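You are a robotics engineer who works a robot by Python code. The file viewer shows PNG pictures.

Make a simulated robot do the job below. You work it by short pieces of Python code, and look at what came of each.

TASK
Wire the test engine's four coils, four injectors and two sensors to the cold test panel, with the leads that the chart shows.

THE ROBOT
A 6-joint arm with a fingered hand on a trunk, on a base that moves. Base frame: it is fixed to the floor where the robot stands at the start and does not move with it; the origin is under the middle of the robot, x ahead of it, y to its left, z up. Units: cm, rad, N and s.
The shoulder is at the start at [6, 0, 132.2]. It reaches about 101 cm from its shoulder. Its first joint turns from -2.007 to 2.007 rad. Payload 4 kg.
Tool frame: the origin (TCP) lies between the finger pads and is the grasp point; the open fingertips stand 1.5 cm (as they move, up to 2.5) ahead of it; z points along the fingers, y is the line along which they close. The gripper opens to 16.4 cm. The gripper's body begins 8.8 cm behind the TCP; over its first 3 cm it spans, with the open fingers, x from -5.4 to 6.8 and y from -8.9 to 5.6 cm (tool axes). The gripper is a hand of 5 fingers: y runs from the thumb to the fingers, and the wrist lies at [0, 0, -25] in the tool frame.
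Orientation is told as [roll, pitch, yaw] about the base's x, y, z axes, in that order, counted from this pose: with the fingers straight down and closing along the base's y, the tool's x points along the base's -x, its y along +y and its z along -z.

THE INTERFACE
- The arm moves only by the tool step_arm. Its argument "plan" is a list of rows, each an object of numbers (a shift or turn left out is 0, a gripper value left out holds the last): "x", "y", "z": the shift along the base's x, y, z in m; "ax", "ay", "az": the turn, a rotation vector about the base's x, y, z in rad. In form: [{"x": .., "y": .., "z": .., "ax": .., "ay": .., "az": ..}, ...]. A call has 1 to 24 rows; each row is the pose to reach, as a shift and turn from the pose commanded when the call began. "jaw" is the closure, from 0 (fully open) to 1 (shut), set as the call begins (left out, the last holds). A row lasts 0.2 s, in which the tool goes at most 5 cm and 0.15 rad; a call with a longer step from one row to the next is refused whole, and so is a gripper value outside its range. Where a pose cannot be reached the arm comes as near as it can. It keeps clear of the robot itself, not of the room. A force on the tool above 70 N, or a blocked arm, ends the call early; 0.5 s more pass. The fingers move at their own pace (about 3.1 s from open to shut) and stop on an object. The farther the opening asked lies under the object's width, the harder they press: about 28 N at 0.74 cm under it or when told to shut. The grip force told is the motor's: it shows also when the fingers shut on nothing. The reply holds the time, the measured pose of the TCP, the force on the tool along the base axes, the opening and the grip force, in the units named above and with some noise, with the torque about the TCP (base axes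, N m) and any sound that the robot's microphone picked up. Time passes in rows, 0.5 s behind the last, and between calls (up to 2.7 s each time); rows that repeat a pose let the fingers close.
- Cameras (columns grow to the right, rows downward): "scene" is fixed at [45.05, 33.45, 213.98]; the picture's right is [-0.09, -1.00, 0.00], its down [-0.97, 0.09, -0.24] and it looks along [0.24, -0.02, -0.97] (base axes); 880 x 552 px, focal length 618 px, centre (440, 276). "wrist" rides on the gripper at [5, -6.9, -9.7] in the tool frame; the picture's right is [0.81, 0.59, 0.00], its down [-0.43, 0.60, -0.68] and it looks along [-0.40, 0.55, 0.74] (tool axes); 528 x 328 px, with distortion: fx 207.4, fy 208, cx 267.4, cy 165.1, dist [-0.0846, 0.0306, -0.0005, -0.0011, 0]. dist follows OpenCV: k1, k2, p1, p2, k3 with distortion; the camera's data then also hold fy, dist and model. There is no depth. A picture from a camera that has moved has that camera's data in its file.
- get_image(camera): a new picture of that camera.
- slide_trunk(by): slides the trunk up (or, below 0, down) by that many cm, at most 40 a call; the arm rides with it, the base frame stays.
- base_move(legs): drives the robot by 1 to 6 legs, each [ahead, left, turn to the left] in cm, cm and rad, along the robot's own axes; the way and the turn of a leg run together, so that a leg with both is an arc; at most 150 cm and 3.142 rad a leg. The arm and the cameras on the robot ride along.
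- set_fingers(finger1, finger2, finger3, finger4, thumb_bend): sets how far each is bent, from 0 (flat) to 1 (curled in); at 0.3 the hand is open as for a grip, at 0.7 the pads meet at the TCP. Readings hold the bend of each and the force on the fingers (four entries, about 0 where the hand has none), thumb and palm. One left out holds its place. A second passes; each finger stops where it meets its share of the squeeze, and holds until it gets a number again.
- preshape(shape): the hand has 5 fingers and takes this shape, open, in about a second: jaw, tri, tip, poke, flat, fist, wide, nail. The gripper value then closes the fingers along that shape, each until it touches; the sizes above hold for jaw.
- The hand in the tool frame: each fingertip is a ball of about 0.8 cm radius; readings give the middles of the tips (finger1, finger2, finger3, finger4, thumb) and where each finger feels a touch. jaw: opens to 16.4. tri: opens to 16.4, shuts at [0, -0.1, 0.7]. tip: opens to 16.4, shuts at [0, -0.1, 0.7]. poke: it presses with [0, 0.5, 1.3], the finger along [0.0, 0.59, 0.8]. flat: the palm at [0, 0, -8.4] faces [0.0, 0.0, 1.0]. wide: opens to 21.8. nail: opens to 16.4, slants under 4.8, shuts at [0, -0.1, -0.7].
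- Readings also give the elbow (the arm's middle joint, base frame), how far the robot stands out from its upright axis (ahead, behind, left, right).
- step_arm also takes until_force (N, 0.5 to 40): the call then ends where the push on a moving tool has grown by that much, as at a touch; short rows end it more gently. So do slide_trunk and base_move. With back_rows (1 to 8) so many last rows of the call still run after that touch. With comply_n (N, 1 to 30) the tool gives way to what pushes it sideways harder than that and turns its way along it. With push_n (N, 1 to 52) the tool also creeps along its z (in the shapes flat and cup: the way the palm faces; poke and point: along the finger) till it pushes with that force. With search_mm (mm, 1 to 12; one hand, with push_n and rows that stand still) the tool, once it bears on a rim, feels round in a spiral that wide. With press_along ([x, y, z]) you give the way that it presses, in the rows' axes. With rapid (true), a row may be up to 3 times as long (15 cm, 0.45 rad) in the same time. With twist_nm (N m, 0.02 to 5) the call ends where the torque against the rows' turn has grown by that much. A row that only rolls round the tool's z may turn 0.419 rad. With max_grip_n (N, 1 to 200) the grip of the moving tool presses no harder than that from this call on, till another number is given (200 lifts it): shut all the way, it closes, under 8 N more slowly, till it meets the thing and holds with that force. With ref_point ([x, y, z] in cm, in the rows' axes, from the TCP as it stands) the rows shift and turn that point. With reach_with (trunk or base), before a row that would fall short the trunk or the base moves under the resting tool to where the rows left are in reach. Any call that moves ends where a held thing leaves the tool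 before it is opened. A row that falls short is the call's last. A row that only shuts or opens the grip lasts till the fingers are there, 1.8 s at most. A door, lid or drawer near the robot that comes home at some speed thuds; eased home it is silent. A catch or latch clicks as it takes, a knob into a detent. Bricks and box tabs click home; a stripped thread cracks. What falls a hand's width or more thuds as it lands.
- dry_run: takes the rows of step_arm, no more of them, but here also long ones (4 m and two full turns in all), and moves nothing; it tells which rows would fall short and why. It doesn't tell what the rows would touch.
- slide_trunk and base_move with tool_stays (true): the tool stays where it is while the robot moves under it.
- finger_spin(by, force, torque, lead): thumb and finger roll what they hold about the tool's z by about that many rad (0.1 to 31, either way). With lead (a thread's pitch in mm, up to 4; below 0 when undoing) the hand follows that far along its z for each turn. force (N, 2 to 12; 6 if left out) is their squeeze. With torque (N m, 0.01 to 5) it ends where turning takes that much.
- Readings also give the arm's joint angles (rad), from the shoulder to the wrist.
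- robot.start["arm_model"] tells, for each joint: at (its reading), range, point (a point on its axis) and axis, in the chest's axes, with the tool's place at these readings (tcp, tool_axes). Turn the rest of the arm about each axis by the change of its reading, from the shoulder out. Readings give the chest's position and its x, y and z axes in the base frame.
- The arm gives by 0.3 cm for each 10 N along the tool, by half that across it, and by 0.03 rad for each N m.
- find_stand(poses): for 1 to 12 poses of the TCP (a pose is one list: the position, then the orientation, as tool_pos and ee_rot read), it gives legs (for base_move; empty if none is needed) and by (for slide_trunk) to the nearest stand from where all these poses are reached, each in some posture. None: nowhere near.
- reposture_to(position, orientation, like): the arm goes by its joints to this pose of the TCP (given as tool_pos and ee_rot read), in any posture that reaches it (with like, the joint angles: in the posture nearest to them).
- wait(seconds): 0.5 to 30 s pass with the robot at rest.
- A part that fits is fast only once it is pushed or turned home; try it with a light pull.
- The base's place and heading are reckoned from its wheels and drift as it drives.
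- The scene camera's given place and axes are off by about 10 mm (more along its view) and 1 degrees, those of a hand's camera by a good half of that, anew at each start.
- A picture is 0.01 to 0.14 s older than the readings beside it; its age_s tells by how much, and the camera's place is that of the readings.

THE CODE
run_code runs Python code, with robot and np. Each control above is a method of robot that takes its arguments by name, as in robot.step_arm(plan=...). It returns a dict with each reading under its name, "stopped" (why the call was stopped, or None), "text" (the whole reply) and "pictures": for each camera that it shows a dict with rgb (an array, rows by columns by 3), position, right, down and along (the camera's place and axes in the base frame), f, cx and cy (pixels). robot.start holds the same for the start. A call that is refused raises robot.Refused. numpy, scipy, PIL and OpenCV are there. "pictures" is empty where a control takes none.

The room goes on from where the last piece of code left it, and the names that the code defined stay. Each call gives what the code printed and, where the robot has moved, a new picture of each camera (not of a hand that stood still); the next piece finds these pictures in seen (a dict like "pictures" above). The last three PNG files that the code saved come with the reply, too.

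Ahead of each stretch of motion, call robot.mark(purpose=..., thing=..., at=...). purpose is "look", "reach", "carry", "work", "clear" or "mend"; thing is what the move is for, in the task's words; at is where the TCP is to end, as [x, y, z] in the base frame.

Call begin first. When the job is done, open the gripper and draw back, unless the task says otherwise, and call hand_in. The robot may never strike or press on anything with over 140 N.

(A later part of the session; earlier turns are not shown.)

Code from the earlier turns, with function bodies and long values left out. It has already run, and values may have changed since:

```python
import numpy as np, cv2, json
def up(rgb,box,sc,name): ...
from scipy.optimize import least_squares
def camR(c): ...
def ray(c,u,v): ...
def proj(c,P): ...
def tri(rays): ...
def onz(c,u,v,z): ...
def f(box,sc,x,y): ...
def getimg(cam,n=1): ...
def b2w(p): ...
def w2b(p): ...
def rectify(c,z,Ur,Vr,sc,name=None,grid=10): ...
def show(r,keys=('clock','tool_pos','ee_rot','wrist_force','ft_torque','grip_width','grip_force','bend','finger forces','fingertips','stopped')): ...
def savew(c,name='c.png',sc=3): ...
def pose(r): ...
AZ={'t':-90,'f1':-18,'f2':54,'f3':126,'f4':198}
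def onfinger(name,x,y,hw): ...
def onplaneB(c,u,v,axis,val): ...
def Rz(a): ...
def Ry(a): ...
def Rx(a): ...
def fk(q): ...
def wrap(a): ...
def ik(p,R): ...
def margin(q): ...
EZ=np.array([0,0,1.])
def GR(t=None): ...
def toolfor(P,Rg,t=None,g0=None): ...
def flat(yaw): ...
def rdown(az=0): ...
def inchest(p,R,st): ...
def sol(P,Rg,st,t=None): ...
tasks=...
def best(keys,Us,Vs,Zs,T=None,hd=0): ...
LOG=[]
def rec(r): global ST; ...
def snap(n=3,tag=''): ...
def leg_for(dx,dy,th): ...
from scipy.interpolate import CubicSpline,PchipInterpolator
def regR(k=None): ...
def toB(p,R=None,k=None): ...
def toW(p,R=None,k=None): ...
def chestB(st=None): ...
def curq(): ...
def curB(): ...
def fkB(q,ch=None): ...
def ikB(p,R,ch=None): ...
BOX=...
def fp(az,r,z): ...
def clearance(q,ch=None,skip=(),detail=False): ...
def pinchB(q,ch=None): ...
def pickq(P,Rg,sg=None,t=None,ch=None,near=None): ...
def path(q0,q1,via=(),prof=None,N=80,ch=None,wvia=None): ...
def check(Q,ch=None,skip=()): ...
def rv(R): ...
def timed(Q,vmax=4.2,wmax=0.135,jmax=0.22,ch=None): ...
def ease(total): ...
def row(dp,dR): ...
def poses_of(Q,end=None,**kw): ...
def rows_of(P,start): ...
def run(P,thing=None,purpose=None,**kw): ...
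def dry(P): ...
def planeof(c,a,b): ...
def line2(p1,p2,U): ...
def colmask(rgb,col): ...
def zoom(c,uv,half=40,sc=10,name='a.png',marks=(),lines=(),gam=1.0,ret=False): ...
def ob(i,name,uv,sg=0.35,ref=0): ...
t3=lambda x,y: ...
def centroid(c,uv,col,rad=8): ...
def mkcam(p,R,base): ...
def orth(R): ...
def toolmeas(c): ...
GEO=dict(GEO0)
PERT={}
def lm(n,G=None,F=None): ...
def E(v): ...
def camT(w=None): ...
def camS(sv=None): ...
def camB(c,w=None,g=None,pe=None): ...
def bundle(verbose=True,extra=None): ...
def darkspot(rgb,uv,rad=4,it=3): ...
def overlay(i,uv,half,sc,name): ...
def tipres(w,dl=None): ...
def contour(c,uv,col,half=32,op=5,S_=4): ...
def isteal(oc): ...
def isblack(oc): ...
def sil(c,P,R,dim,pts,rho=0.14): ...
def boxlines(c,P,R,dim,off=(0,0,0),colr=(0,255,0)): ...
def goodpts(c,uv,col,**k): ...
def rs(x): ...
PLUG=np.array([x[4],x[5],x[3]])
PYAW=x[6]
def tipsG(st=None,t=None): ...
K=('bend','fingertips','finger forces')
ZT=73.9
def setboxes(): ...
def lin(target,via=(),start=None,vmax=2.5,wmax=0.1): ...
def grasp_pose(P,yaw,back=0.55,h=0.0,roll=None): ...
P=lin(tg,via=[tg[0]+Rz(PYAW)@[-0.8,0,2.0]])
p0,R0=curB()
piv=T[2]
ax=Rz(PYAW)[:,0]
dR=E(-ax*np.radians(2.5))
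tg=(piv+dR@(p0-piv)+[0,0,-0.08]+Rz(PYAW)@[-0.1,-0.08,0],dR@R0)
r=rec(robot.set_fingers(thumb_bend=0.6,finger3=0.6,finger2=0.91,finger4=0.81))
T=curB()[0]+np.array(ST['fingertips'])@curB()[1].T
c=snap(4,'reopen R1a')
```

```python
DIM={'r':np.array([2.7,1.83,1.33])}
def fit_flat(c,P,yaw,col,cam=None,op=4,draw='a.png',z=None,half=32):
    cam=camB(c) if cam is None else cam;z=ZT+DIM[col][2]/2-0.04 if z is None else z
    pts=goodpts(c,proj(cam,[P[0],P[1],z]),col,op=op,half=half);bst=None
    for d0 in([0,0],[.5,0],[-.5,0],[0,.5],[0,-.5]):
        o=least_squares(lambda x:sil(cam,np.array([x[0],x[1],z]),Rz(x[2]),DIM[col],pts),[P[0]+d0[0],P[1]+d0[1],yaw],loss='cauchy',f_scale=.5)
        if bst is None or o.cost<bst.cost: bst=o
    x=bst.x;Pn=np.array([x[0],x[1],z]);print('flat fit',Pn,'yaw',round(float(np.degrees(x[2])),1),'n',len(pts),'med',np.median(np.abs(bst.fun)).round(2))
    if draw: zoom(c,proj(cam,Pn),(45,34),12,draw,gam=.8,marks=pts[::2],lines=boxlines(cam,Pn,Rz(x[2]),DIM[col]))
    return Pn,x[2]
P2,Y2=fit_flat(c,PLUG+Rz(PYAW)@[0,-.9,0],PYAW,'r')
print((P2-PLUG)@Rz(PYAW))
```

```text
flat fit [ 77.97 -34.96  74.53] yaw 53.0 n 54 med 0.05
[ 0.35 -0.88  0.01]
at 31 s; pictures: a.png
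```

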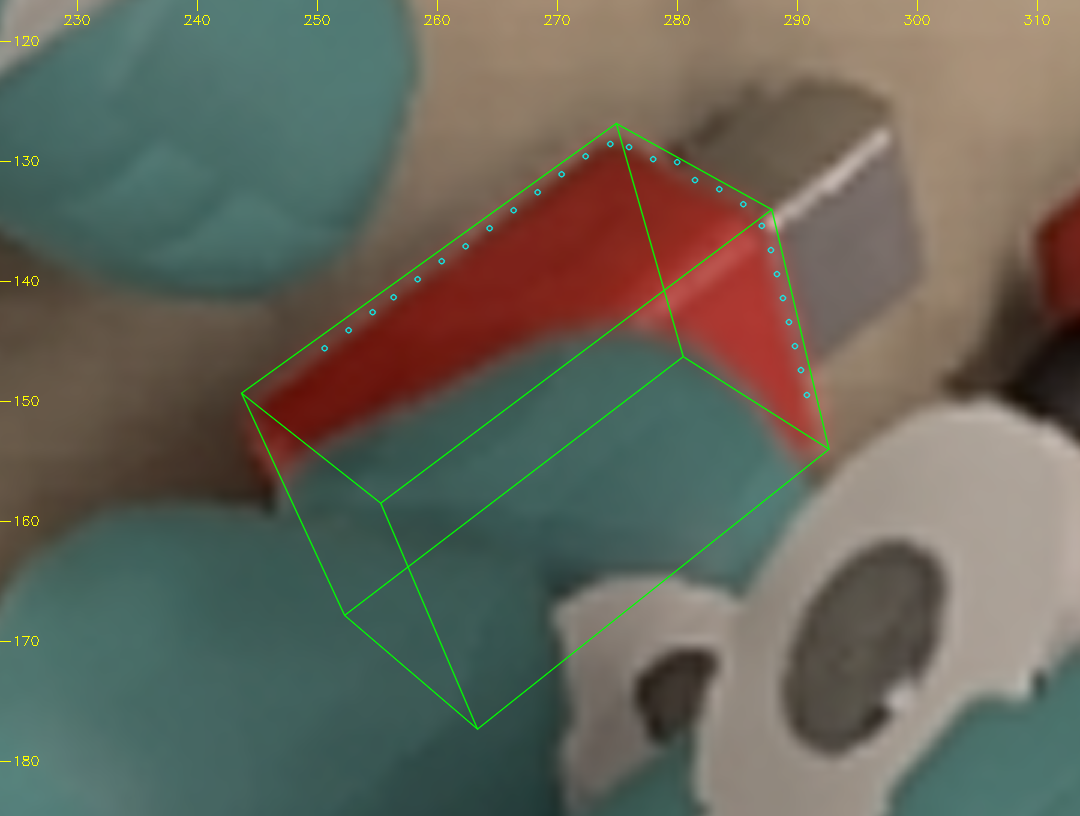

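```python
PLUG,PYAW=P2,Y2
def tipsrel(P=None,yaw=None):
    P=PLUG if P is None else P;yaw=PYAW if yaw is None else yaw
    T=curB()[0]+np.array(ST['fingertips'])@curB()[1].T;q=(T[[2,4]]-[P[0],P[1],ZT])@Rz(yaw);print('tips f3,thumb (fwd,left,above table)',q.round(2).tolist());return q
q=tipsrel()
p0,R0=curB();T=p0+np.array(ST['fingertips'])@R0.T;piv=T[2];dR=E(Rz(PYAW)[:,0]*np.radians(2.0))
tg=(piv+dR@(p0-piv)+Rz(PYAW)@[0.3,-q[:,1].mean(),0.03],dR@R0)
r=run([tg],"red lead for coil 4","reach");tipsrel()
r=rec(robot.set_fingers(thumb_bend=0.64,finger3=0.64));show(r,K+('wrist_force','grip_force'));tipsrel()
```

```text
tips f3,thumb (fwd,left,above table) [[-0.72, -1.56, 1.19], [-1.18, 3.43, 1.02]]
tips f3,thumb (fwd,left,above table) [[-0.86, -2.66, 1.04], [-0.88, 2.38, 1.32]]
bend [1.0, 0.9, 0.64, 0.79, 0.63]
fingertips [[-2.2, 0.7, -5.34], [-1.08, -1.49, -2.71], [-1.39, 1.56, 0.68], [0.57, 0.22, -0.73], [0.04, -1.37, -0.56]]
finger forces [0.1, 0.0, 2.9, 0.1, 2.2, 0.0]
wrist_force [-0.1, 0.5, 2.4]
grip_force 2.5
>> mean force: [-0.43, 0.33, 2.11]
>> touch: [-, -, [-1.38, 1.02, 1.02], -, [-0.34, -0.85, -0.07]]
tips f3,thumb (fwd,left,above table) [[-0.45, -1.89, 0.96], [-0.81, 1.4, 2.07]]
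at 34 s; pictures: scene, wrist
```

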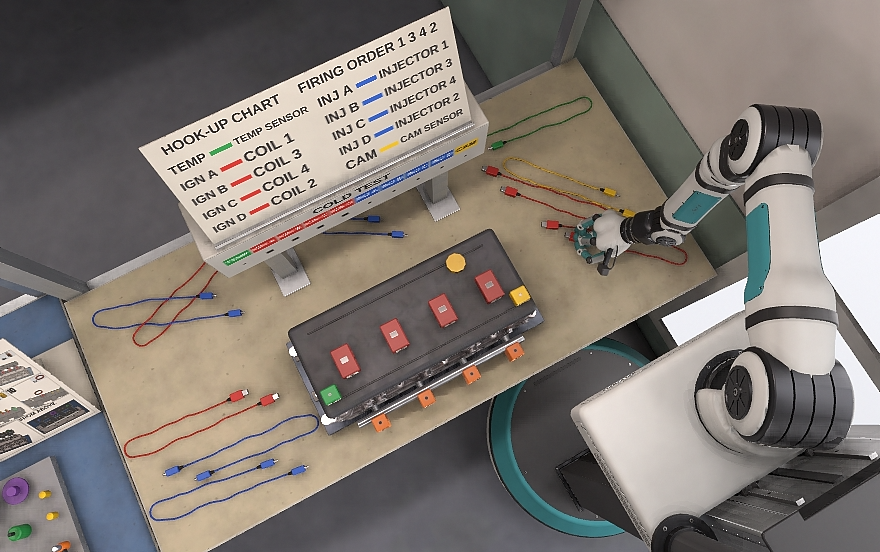

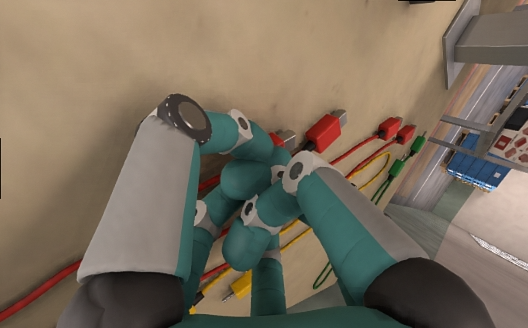

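```python
c=snap(3,'bad2');zoom(c,(250,150),(90,70),8,'a.png',gam=.8)
r=rec(robot.set_fingers(thumb_bend=0.57,finger3=0.6));show(r,K+('wrist_force','grip_force'));tipsrel()
p0,R0=curB();r=run([(p0+[0,0,1.0],R0)],"red lead for coil 4","mend");show(r,K+('wrist_force','grip_force'));tipsrel()
c=snap(3,'free');zoom(c,(250,150),(90,70),8,'b.png',gam=.8)
```

```text
bend [1.0, 0.9, 0.6, 0.79, 0.57]
fingertips [[-2.09, 0.61, -5.19], [-0.89, -1.41, -2.7], [-1.54, 2.44, 0.65], [0.57, 0.42, -0.72], [-0.02, -2.66, -0.3]]
finger forces [0.0, 0.0, 0.0, 0.1, 0.0, 0.0]
wrist_force [0.3, -1.0, 1.4]
grip_force 0.0
>> mean force: [-0.27, 0.02, 0.61]
tips f3,thumb (fwd,left,above table) [[-0.58, -2.87, 1.19], [-1.22, 2.48, 1.62]]
bend [1.0, 0.9, 0.6, 0.79, 0.57]
fingertips [[-2.09, 0.61, -5.19], [-0.89, -1.41, -2.7], [-1.54, 2.44, 0.65], [0.57, 0.42, -0.72], [0.03, -2.69, -0.22]]
finger forces [0.0, 0.0, 0.1, 0.0, 0.0, 0.0]
wrist_force [0.4, 0.1, -0.2]
grip_force 0.1
>> joints allow a turn about the tool's z of: [5.061, -0.873]
tips f3,thumb (fwd,left,above table) [[-0.5, -2.65, 2.15], [-1.07, 2.74, 2.54]]
at 36 s; pictures: scene, wrist, a.png, b.png
```

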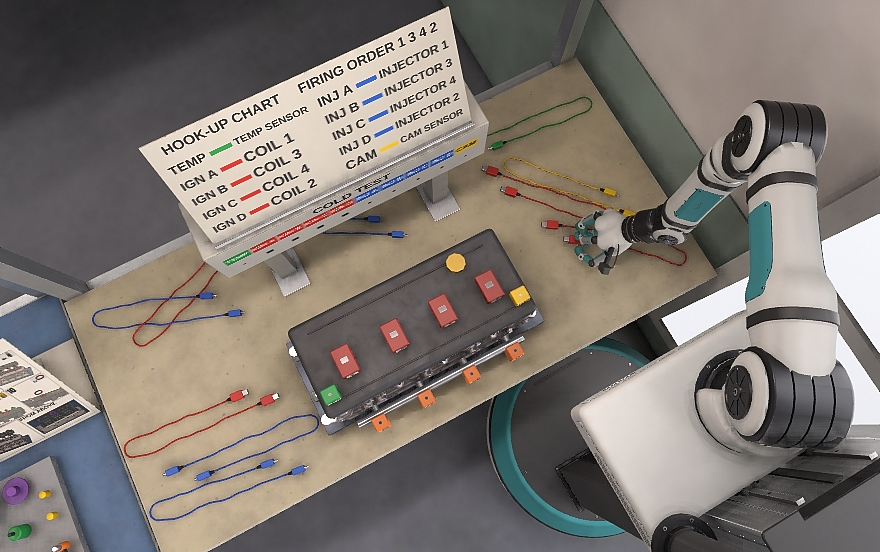

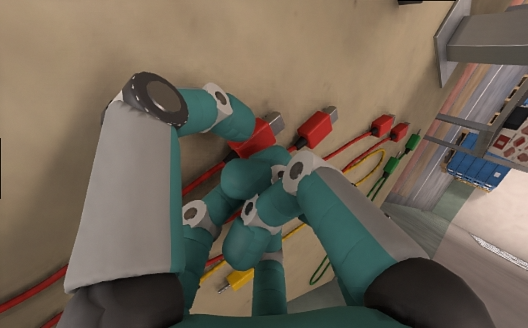

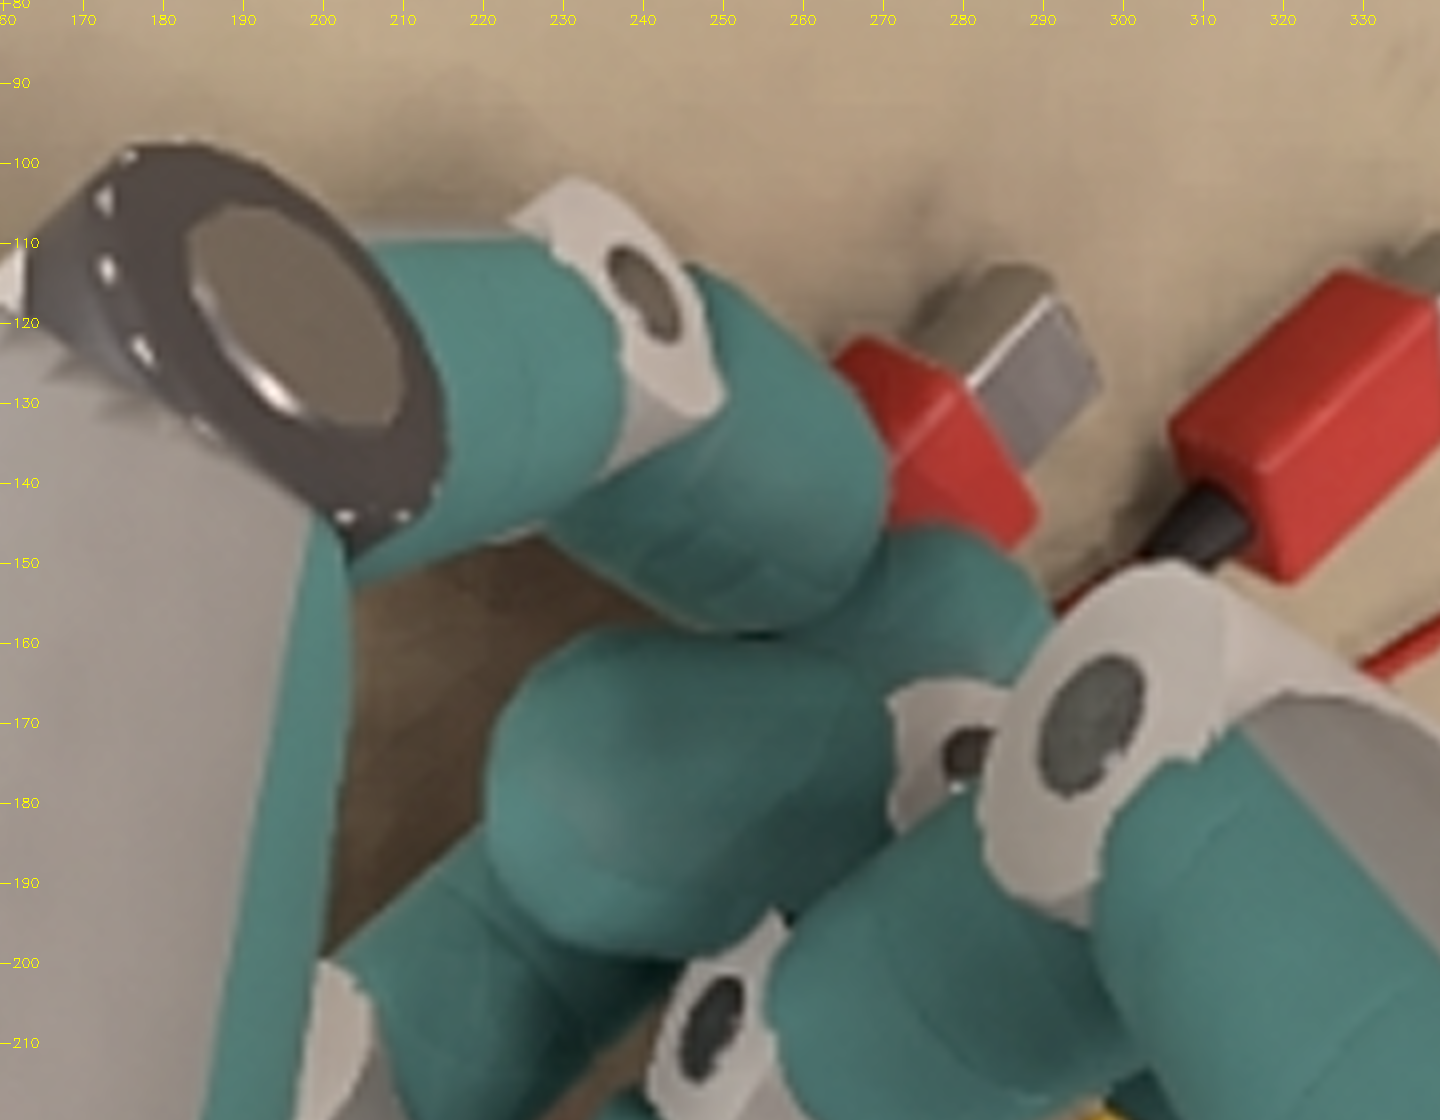

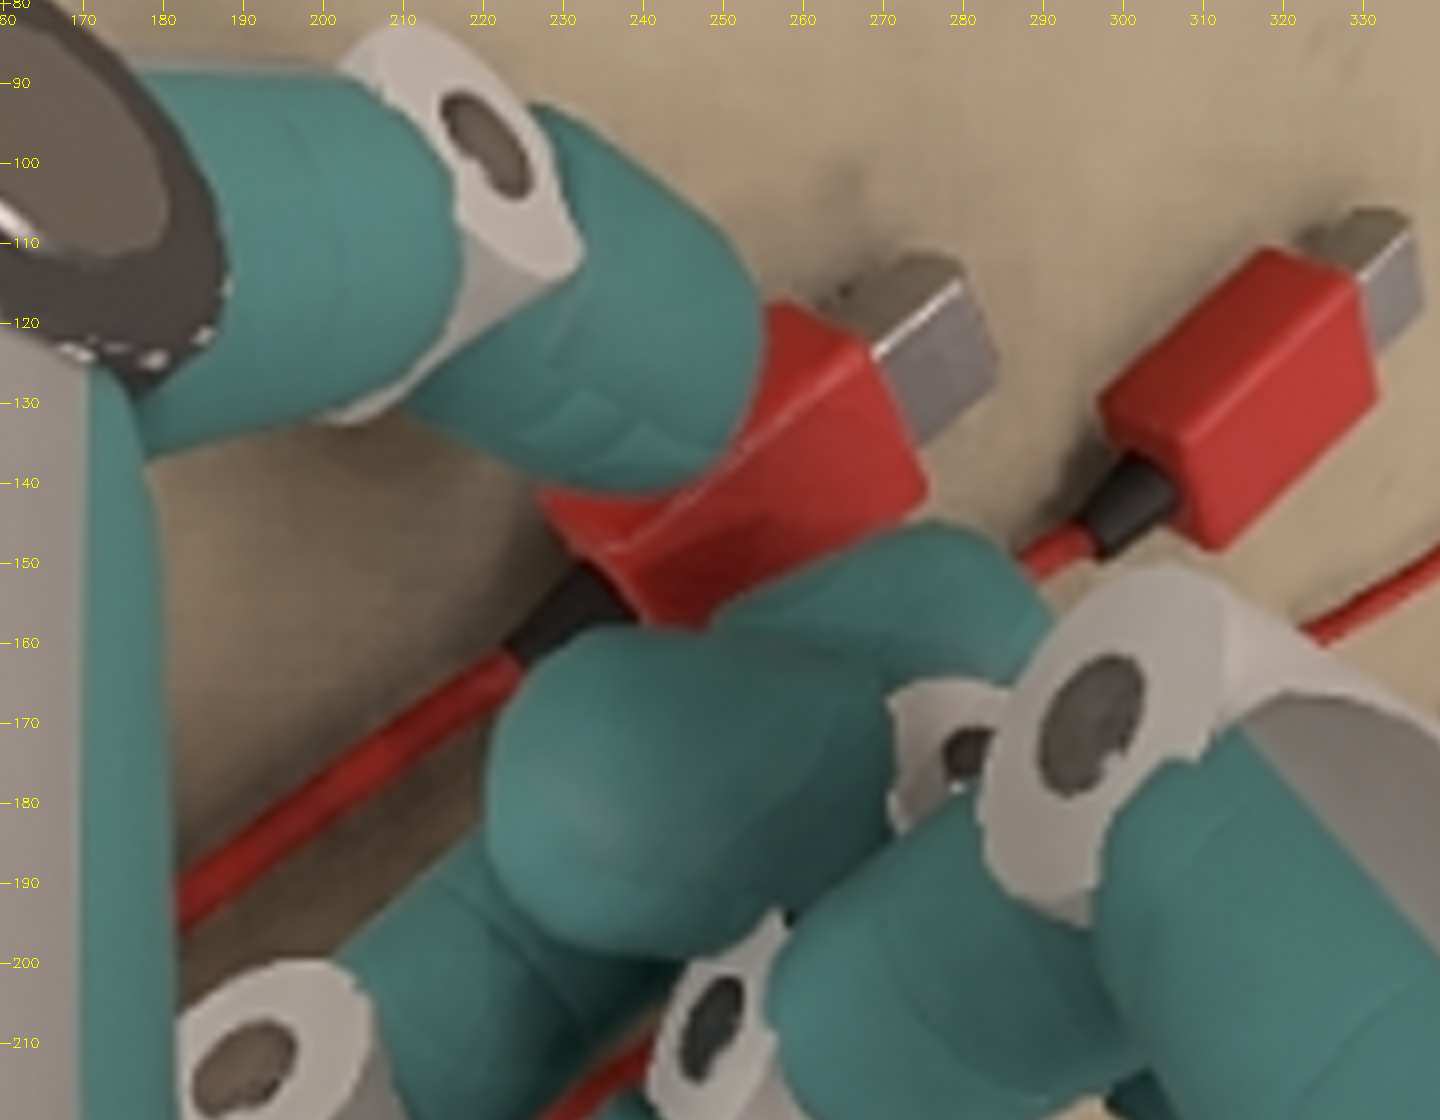

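```python
zoom(c,(200,130),(80,70),8,'b.png',gam=.8)
CT2=camT()
def onf(name,uv,hw):
    a=np.radians(AZ[name]);e=np.array([np.cos(a),np.sin(a),0]);n=np.array([-np.sin(a),np.cos(a),0])
    o,d_=ray(CT2,*uv); sg=np.sign(n@o);t=(sg*hw-n@o)/(n@d_);P=o+t*d_;return np.array([P@e,P[2]])
rowsT=[('.3',t3(365,228),t3(403,33),(9,.7)),('.55',t3(468,277),t3(655,289),(3.93,.68)),('.6',t3(540,320),t3(686,313),(2.71,.54)),('.6b',t3(541,322),t3(690,319),(2.54,.45)),('.615',t3(555,330),t3(698,326),(2.37,.47)),('.7',(222,143),(256.7,135),(.33,.26)),('.6 re',(177,106),(226,99),(2.61,.12)),('.64',(196.5,119),(240,116),(1.37,-.56)),('.57',(163,97),(220.5,98),(2.69,-.22))]
for lab,a,b,t in rowsT:
    A,B=onf('t',a,1.05),onf('t',b,.85);ang=lambda v:np.degrees(np.arctan2(-v[0],v[1]))
    a1,a2,a3=ang(A-[4.3,-8.9]),ang(B-A),ang(np.array(t)-B)
    print(lab,A,B,'len',np.round([np.linalg.norm(A-[4.3,-8.9]),np.linalg.norm(B-A),np.linalg.norm(t-B)],2),'q',np.round([a1,a2-a1,a3-a2]))
```

```text
.3 [ 7.1  -5.11] [ 8.3  -2.06] len [4.72 3.27 2.85] q [-36.  15.   7.]
.55 [ 6.42 -4.69] [ 4.77 -1.73] len [4.71 3.39 2.56] q [-27.  56. -10.]
.6 [ 5.78 -4.43] [ 4.21 -1.51] len [4.71 3.32 2.54] q [-18.  47.   8.]
.6b [ 5.76 -4.44] [ 4.12 -1.54] len [4.69 3.33 2.54] q [-18.  48.   9.]
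.615 [ 5.63 -4.38] [ 3.96 -1.5 ] len [4.71 3.33 2.53] q [-16.  46.   9.]
.7 [ 4.16 -4.31] [ 2.26 -1.46] len [4.6  3.42 2.59] q [ 2. 32. 14.]
.6 re [ 5.84 -4.51] [ 4.39 -1.34] len [4.66 3.48 2.3 ] q [-19.  44.  26.]
.64 [ 5.22 -4.31] [ 3.47 -1.44] len [4.68 3.36 2.28] q [-11.  43.  36.]
.57 [ 6.23 -4.64] [ 4.64 -1.69] len [4.68 3.35 2.44] q [-24.  53.  25.]
at 36 s; pictures: b.png
```

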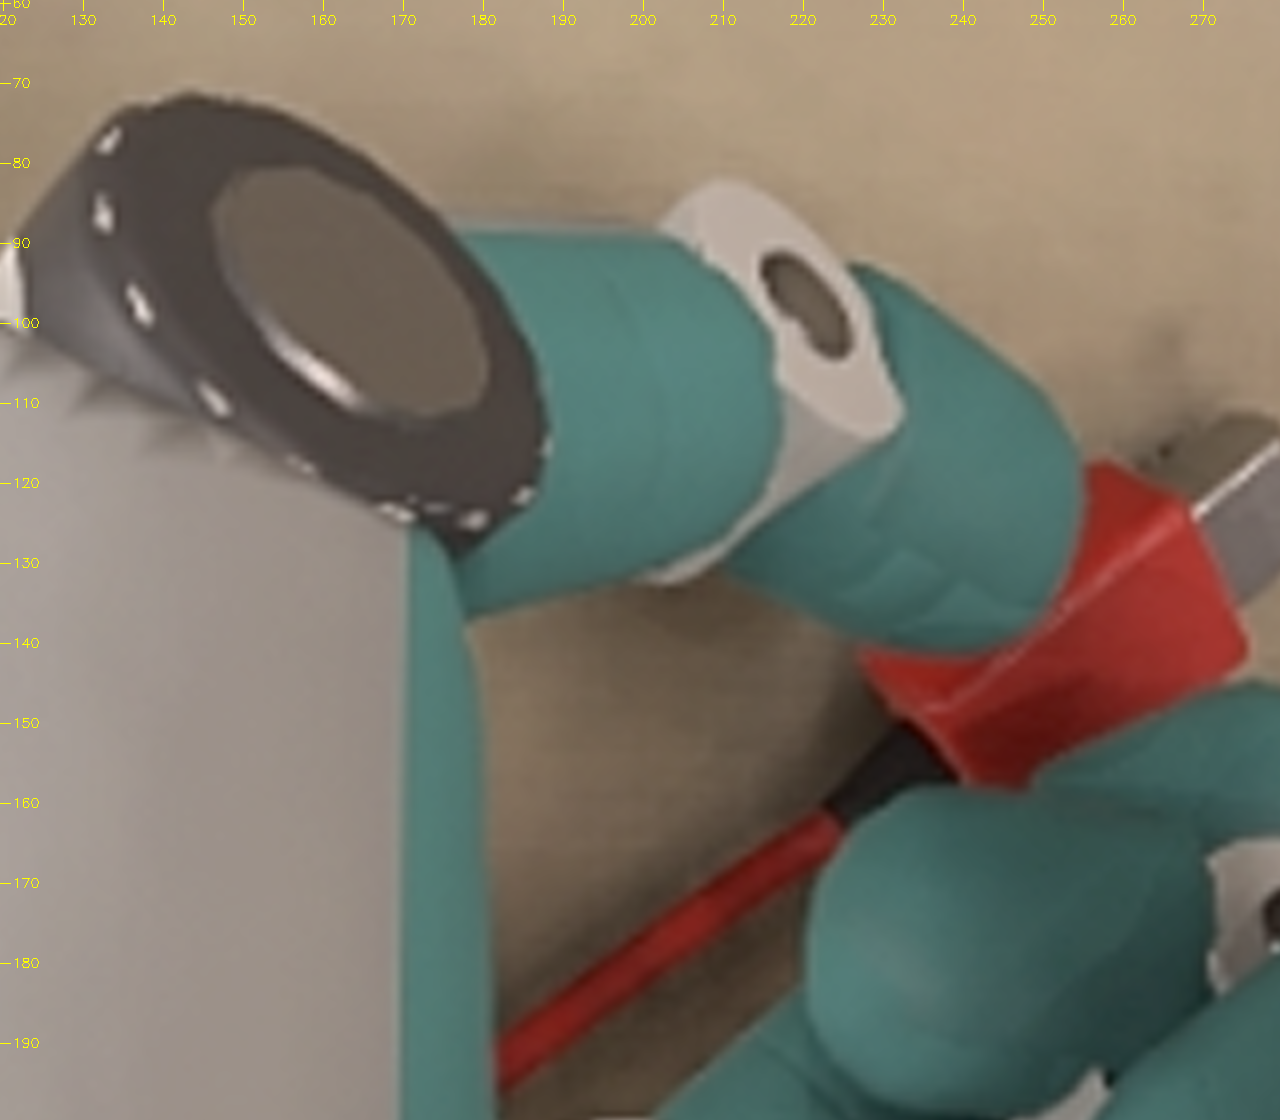

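```python
PLUG,PYAW=fit_flat(c,PLUG,PYAW,'r',draw=None)
ETOP=np.array([np.cos(np.radians(234)),np.sin(np.radians(234)),0]);G0=-0.55*ETOP+0.7*EZ
HS=[]
for az,pts in [(-18,[(2.4,.7,1.0),(3.9,-1.2,.9),(5.7,-4.2,1.1),(5,-6.5,1.1)]),(126,[(2.4,.7,1.0),(3.9,-1.2,.9),(5.7,-4.2,1.1),(5,-6.5,1.1)]),(-90,[(2.9,-4.3,1.1),(3.6,-6.5,1.1)]),(54,[(-.7,-.9,.8),(1.4,-1.5,.9),(3.9,-4.1,1.05),(4.2,-6.5,1.1)]),(198,[(.4,-2.4,.9),(3.3,-4.2,1.05),(3.8,-6.5,1.1)])]:
    for r_,z_,rad in pts: HS.append(fp(az,r_,z_)+[rad])
for az in(-90,-18,54,126,198): HS.append(fp(az,3.6,-10.6)+[2.2])
HS+=[[0,0,-12,4.5],[5,-6.9,-11,2.4],[4,-5.5,-14.5,2.2],[0,0,-18,4.5],[0,0,-25,5.5]];HS=np.array(HS)
st=(31,-26,0,138.2)
for k,(P_,Rg_) in tasks.items():
    print(k,[(np.round(q[3:],2).tolist(),round(margin(q),2)) for q in sol(np.array(P_)+[0,0,1.5],Rg_,st)])
Pl=PLUG+Rz(PYAW)@[-4,0,5];q1=pickq(Pl,Rz(PYAW),sg=1);print(curq(),q1)
Q=path(curq(),q1,via=[PLUG+Rz(PYAW)@[-2,0,6.5]],prof=[(0.35,0.08)]);check(Q)
```

```text
flat fit [ 77.95 -35.1   74.53] yaw 57.2 n 32 med 0.09
R1a [([1.56, 0.65, 0.61], 0.77), ([-1.58, -0.65, -2.53], 0.47)]
R1b [([1.47, 0.65, 0.83], 0.77), ([-1.67, -0.65, -2.31], 0.69)]
R2a [([1.63, 0.56, 1.14], 0.85), ([-1.51, -0.56, -2.0], 0.85)]
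R2b [([1.38, 0.55, 1.52], 0.87), ([-1.76, -0.55, -1.63], 0.87)]
Ya [([-0.59, 1.1, 0.06], 0.31), ([2.55, -1.1, -3.08], -0.08)]
Yb [([-0.71, 0.9, 0.21], 0.51), ([2.43, -0.9, -2.93], 0.07)]
G []
c3 [([-2.13, 0.96, -2.45], 0.35), ([1.01, -0.96, 0.69], 0.35)]
c4 [([-2.43, 1.13, -2.29], 0.15), ([0.71, -1.13, 0.86], 0.15)]
cam [([-2.46, 1.27, -2.15], 0.04), ([0.68, -1.27, 1.0], 0.04)]
i4 [([-2.07, 1.11, -1.92], 0.31), ([1.08, -1.11, 1.22], 0.31)]
i3 [([-1.86, 0.98, -2.2], 0.44), ([1.28, -0.98, 0.94], 0.44)]
pB [([-1.0, 0.55, -0.87], 0.86), ([2.14, -0.55, 2.27], 0.72)]
pCAM [([-2.59, 0.28, 0.29], 0.27), ([0.55, -0.28, -2.85], 0.15)]
out [([-1.64, 0.65, 0.68], 0.77), ([1.51, -0.65, -2.46], 0.54)]
in [([0.78, 0.77, 0.85], 0.64), ([-2.36, -0.77, -2.29], 0.5)]
pC [([-1.15, 0.47, -0.75], 0.94), ([1.99, -0.47, 2.39], 0.61)]
[ 0.61  1.48  1.72  1.77  0.65 -2.07] [0.71 1.39 1.75 1.44 0.65 0.63]
clear (1.14, 'table', 4) at 0 | mid (1.8, 'table', 4) at 4 | margin 0.72 at 44 | min|j6| 0.65 maxdq 0.07
at 36 s; pictures: none, as the robot has not moved
```

```python
P=poses_of(Q,end=toolfor(Pl,Rz(PYAW)));print(len(P))
r=run(P,"red lead for coil 4","mend");c=snap(3,'turned')
r=rec(robot.set_fingers(finger4=0.6,finger2=0.6,finger1=0.75,thumb_bend=0.55));show(r,K)
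r=rec(robot.set_fingers(finger1=0.6,thumb_bend=0.62));show(r,K)
r=rec(robot.set_fingers(thumb_bend=1.0));show(r,K)
c=snap(2,'thumb in');savew(c)
```

```text
20
bend [0.86, 0.67, 0.6, 0.61, 0.55]
fingertips [[-1.05, 0.33, -2.1], [1.02, 1.45, 0.4], [-1.54, 2.44, 0.65], [-2.48, -0.74, 0.61], [-0.07, -3.77, 0.58]]
finger forces [0.0, 0.0, 0.1, 0.1, 0.0, 0.0]
>> mean force: [-0.21, -0.25, -0.35]
bend [0.62, 0.6, 0.6, 0.6, 0.62]
fingertips [[2.48, -0.83, 0.59], [1.6, 2.22, 0.62], [-1.54, 2.44, 0.65], [-2.72, -0.88, 0.56], [0.07, -2.38, 0.64]]
finger forces [0.0, 0.0, 0.0, 0.0, 0.0, 0.0]
>> mean force: [-0.21, -0.04, -0.07]
bend [0.6, 0.6, 0.6, 0.6, 1.0]
fingertips [[2.69, -0.89, 0.68], [1.6, 2.22, 0.62], [-1.54, 2.44, 0.65], [-2.72, -0.88, 0.56], [0.01, 2.78, -3.91]]
finger forces [0.0, 0.1, 0.1, 0.1, 0.1, 0.0]
>> mean force: [0.08, -0.29, 0.03]
at 44 s; pictures: scene, wrist, c.png
```

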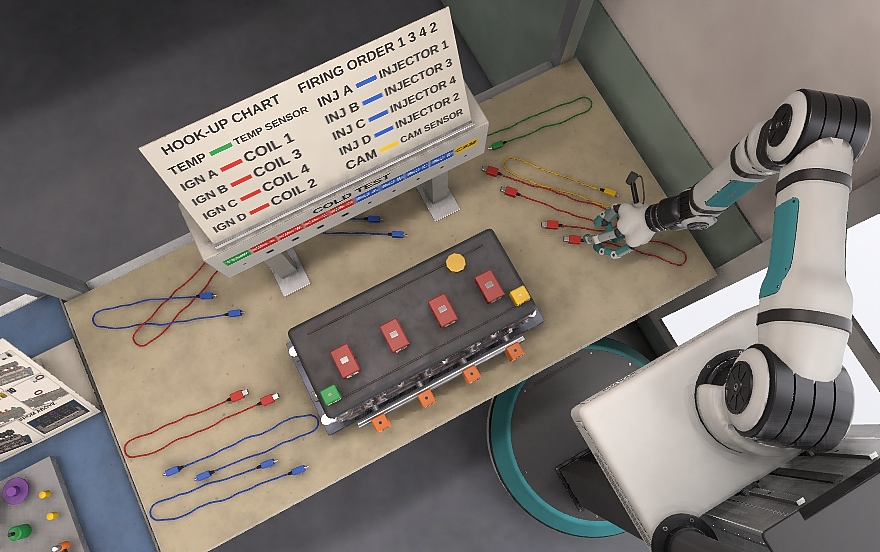

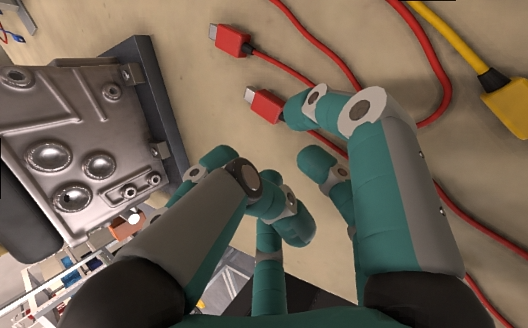

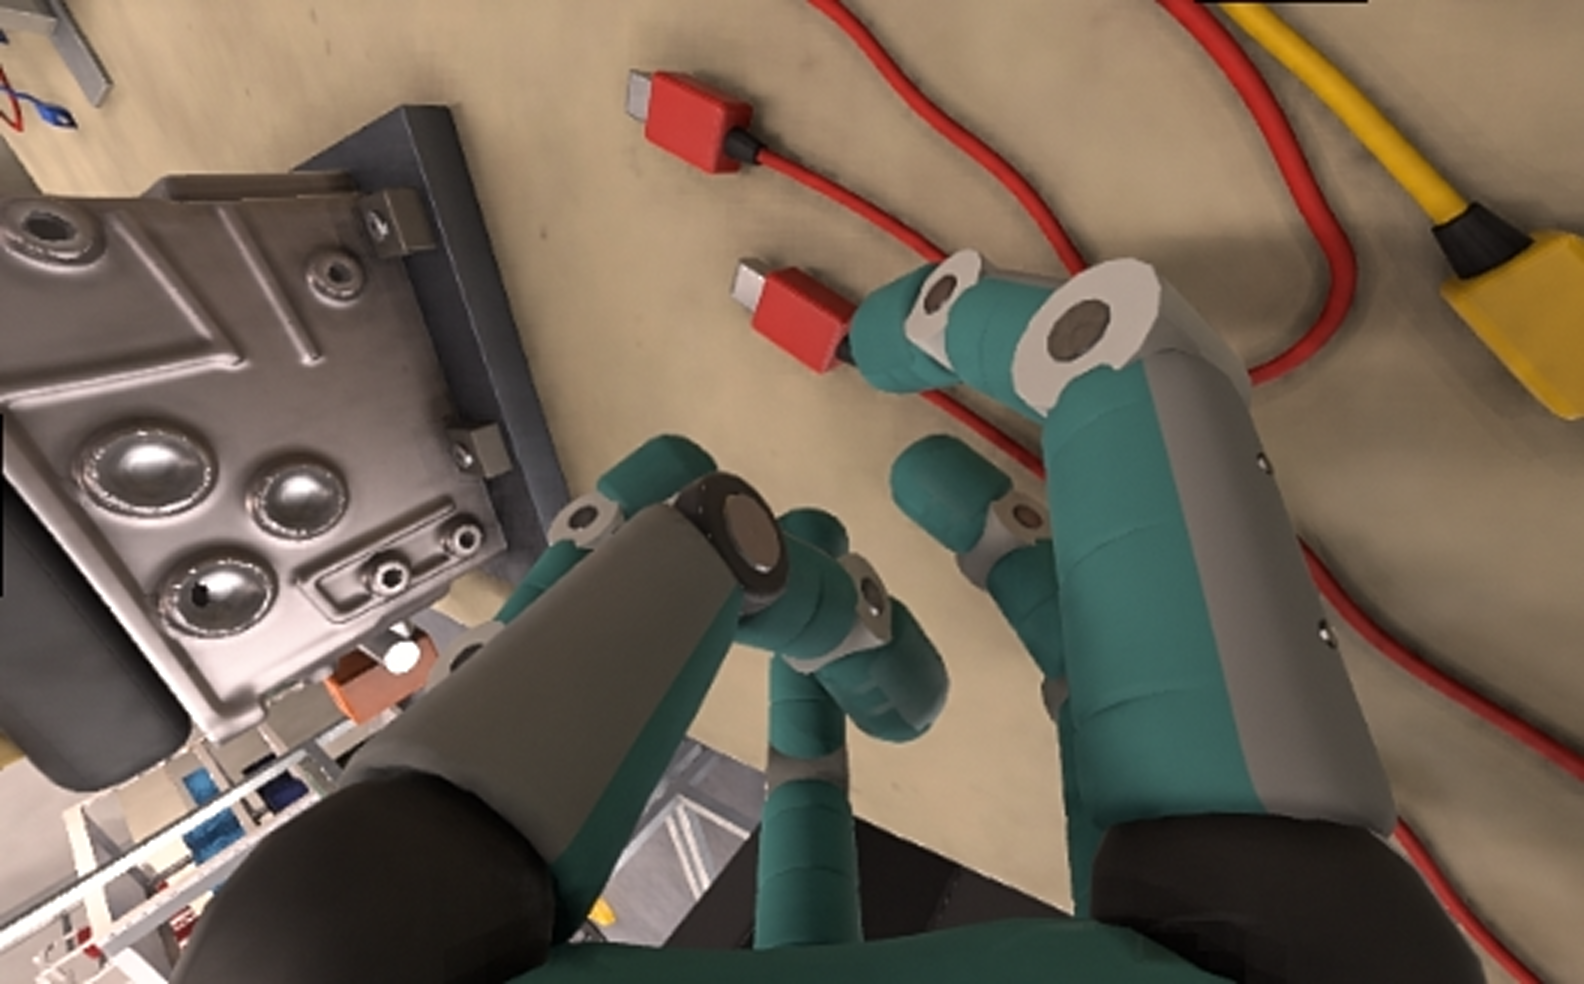

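```python
def tipsG(st=None,t=None):
    T=np.array((ST if st is None else st)['fingertips']);mid=(T[0]+T[2])/2;return mid,(T-mid)@GR(t)
def tipsrel(P=None,yaw=None):
    P=PLUG if P is None else P;yaw=PYAW if yaw is None else yaw
    T=curB()[0]+np.array(ST['fingertips'])@curB()[1].T;q=(T[[0,2]]-[P[0],P[1],ZT])@Rz(yaw);print('tips f1,f3 (fwd,left,above table)',q.round(2).tolist());return q
r=rec(robot.set_fingers(finger4=1.0,finger2=0.63));show(r,K)
r=rec(robot.set_fingers(finger2=1.0,finger1=0.62,finger3=0.62));show(r,K);print(tipsG())
c=snap(5,'look R1a 2');savew(c)
P3,Y3=fit_flat(c,PLUG,PYAW,'r')
P4,Y4=fit_flat(c,[83.55,-32.17],0.92,'r',draw='b.png')
```

```text
bend [0.6, 0.63, 0.6, 0.86, 1.0]
fingertips [[2.69, -0.89, 0.68], [1.31, 1.77, 0.63], [-1.54, 2.44, 0.65], [1.37, 0.35, -2.01], [-0.02, 2.81, -4.05]]
finger forces [0.1, 0.0, 0.0, 0.0, 0.0, 0.0]
>> mean force: [-0.09, 0.05, 0.02]
bend [0.62, 0.8, 0.62, 0.9, 1.0]
fingertips [[2.26, -0.84, 0.64], [-0.31, -0.37, -0.97], [-1.49, 2.02, 0.54], [1.54, 0.48, -2.97], [-0.06, 3.03, -4.44]]
finger forces [0.0, 0.1, 0.0, 0.1, 0.1, 0.1]
>> mean force: [0.0, 0.09, -0.1]
(array([0.38, 0.59, 0.59]), array([[ 0.07, -2.36, -0.01],
       [ 0.01, -0.  ,  1.96],
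       [-0.07,  2.36,  0.01],
       [-2.61, -1.  ,  2.49],
       [-4.39,  1.79,  2.99]]))
flat fit [ 77.66 -34.77  74.53] yaw 57.5 n 83 med 0.12
flat fit [ 83.39 -31.93  74.53] yaw 59.6 n 88 med 0.18
at 47 s; pictures: scene, wrist, c.png, a.png, b.png
```

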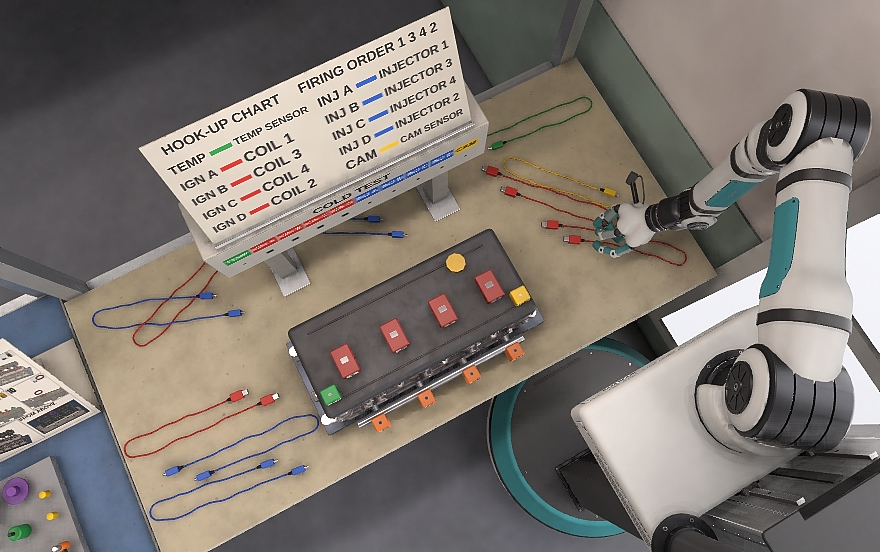

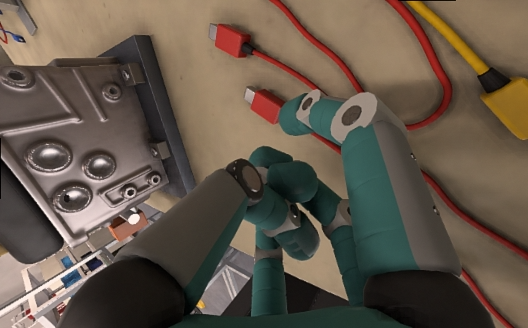

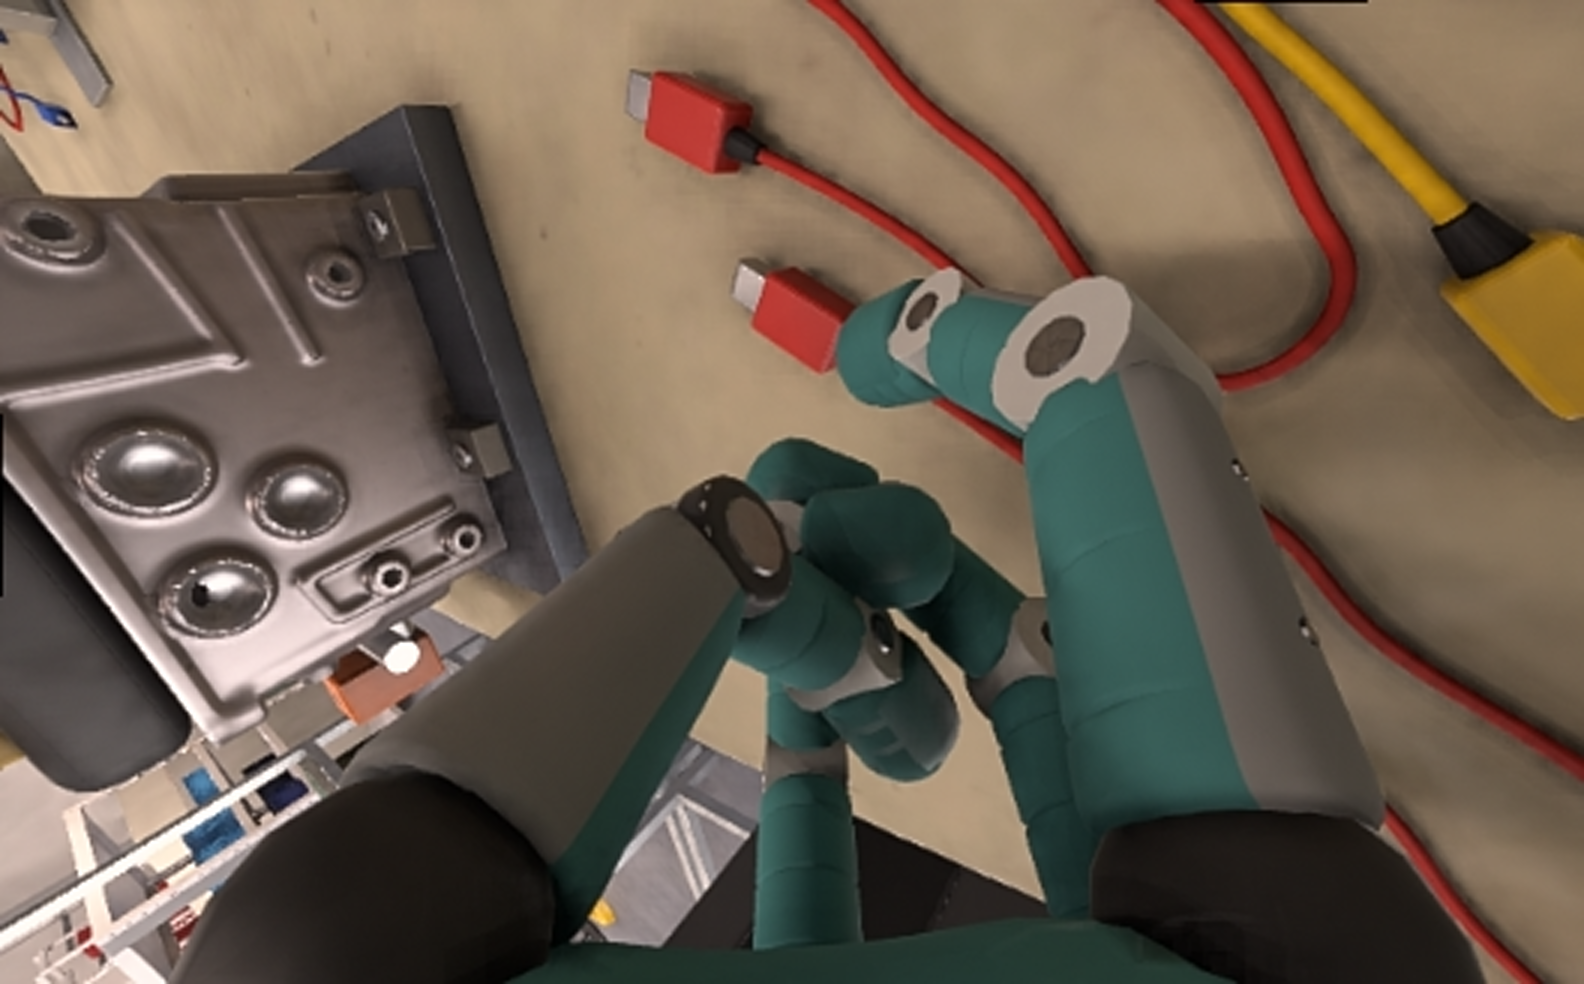

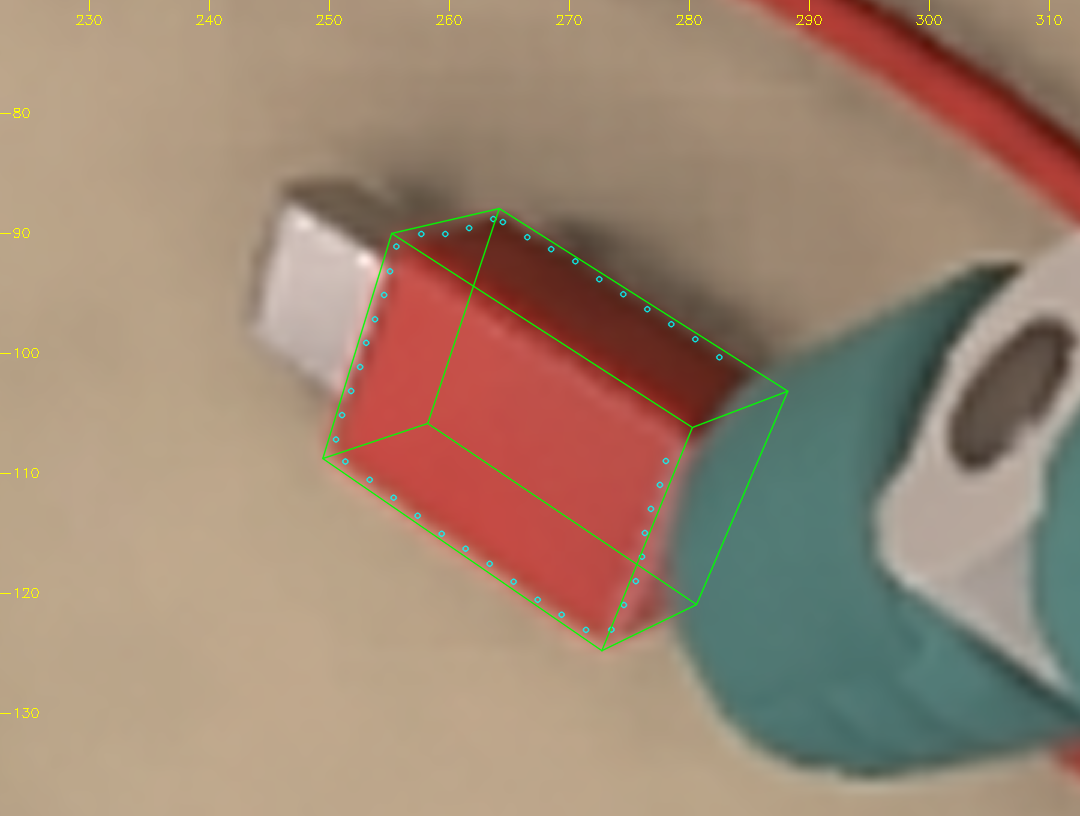

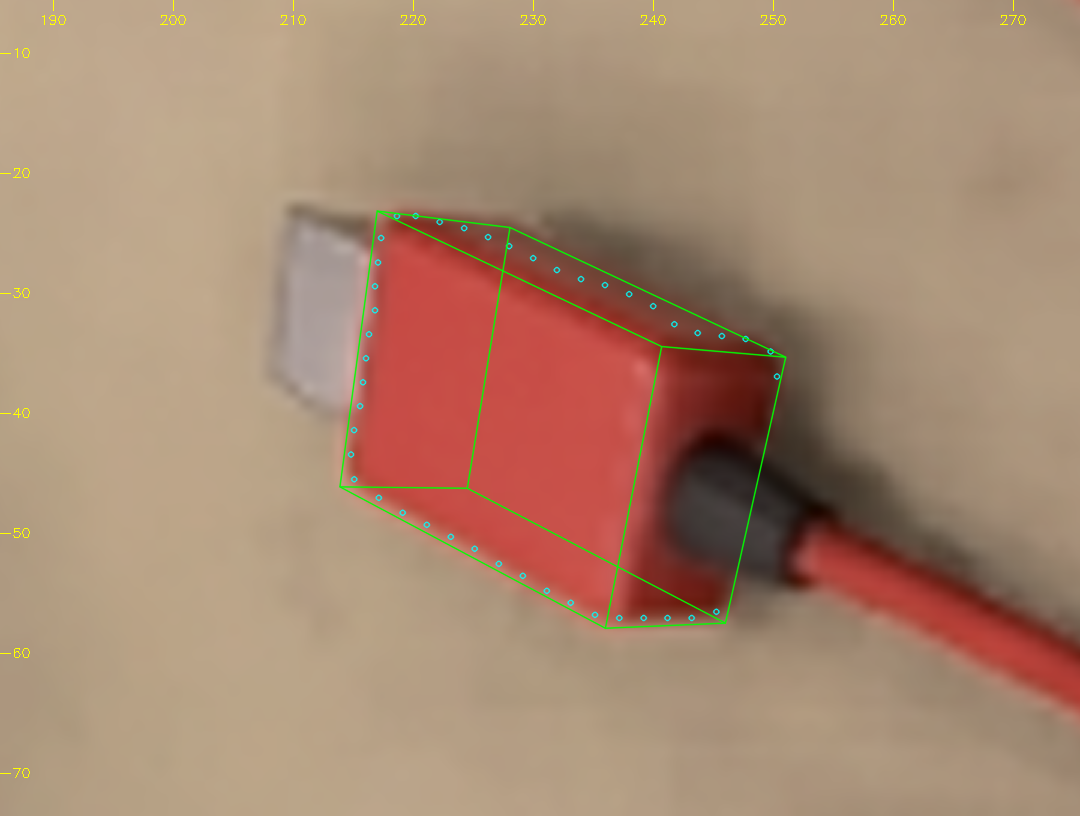

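```python
print([(i,c_['tag']) for i,c_ in enumerate(LOG)])
ix={c_['tag']:i for i,c_ in enumerate(LOG)}
def gp(i,P,op=4): return goodpts(LOG[i],proj(camB(LOG[i]),P),'r',op=op)
A_old=[77.06,-34.71,74.7];A_new=[77.8,-34.95,74.7];B_=[83.45,-32.1,74.7]
D=[(3,0,gp(3,A_old)),(2,0,gp(2,A_old)),(ix['at R1a'],0,gp(ix['at R1a'],A_old)),(3,1,gp(3,B_)),(ix['at R1a'],1,gp(ix['at R1a'],B_)),(ix['free'],1,gp(ix['free'],B_)),(ix['turned'],1,gp(ix['turned'],B_)),(ix['look R1a 2'],1,gp(ix['look R1a 2'],B_)),(ix['free'],2,gp(ix['free'],A_new)),(ix['turned'],2,gp(ix['turned'],A_new)),(ix['look R1a 2'],2,gp(ix['look R1a 2'],A_new))]
ims=sorted({d_[0] for d_ in D})
def rs(x):
    pe={i:x[14+6*a:20+6*a] for a,i in enumerate(ims)}
    return np.concatenate([sil(camB(LOG[i],pe=pe[i]),np.array([x[5+3*k],x[6+3*k],x[3]]),Rz(x[7+3*k]),x[:3],p,x[4]) for i,k,p in D]+[x[14:]/np.tile([.07]*3+[.002]*3,len(ims))*.45])
o=least_squares(rs,np.r_[2.7,1.83,1.33,74.7,.14,77,-34.7,1.0,83.4,-32.1,1.0,77.8,-34.95,1.0,np.zeros(6*len(ims))],loss='cauchy',f_scale=.45);x=o.x
print(x[:14],np.degrees(x[[7,10,13]]),np.median(np.abs(o.fun)));print(x[14:].reshape(-1,6)[:,:3])
```

```text
[(0, 'start'), (1, 'above R1'), (2, 'way'), (3, 'look R1a'), (4, 'first'), (5, 'tuck'), (6, 'tuck'), (7, 'at R1a'), (8, 'closed R1a'), (9, 'reopen R1a'), (10, 'bad2'), (11, 'free'), (12, 'turned'), (13, 'thumb in'), (14, 'look R1a 2')]
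[  2.57   1.72   1.22  74.48  -0.05  77.12 -34.75   0.97  83.45 -31.82   1.02  77.69 -34.65   1.  ] [55.59 58.52 57.17] 0.1434527826574897
[[ 0.01 -0.04 -0.01]
 [ 0.37 -0.06 -0.07]
 [-0.04 -0.01 -0.  ]
 [-0.3   0.4  -0.02]
 [ 0.01  0.06  0.04]
 [ 0.01  0.04  0.06]]
at 47 s; pictures: none, as the robot has not moved
```

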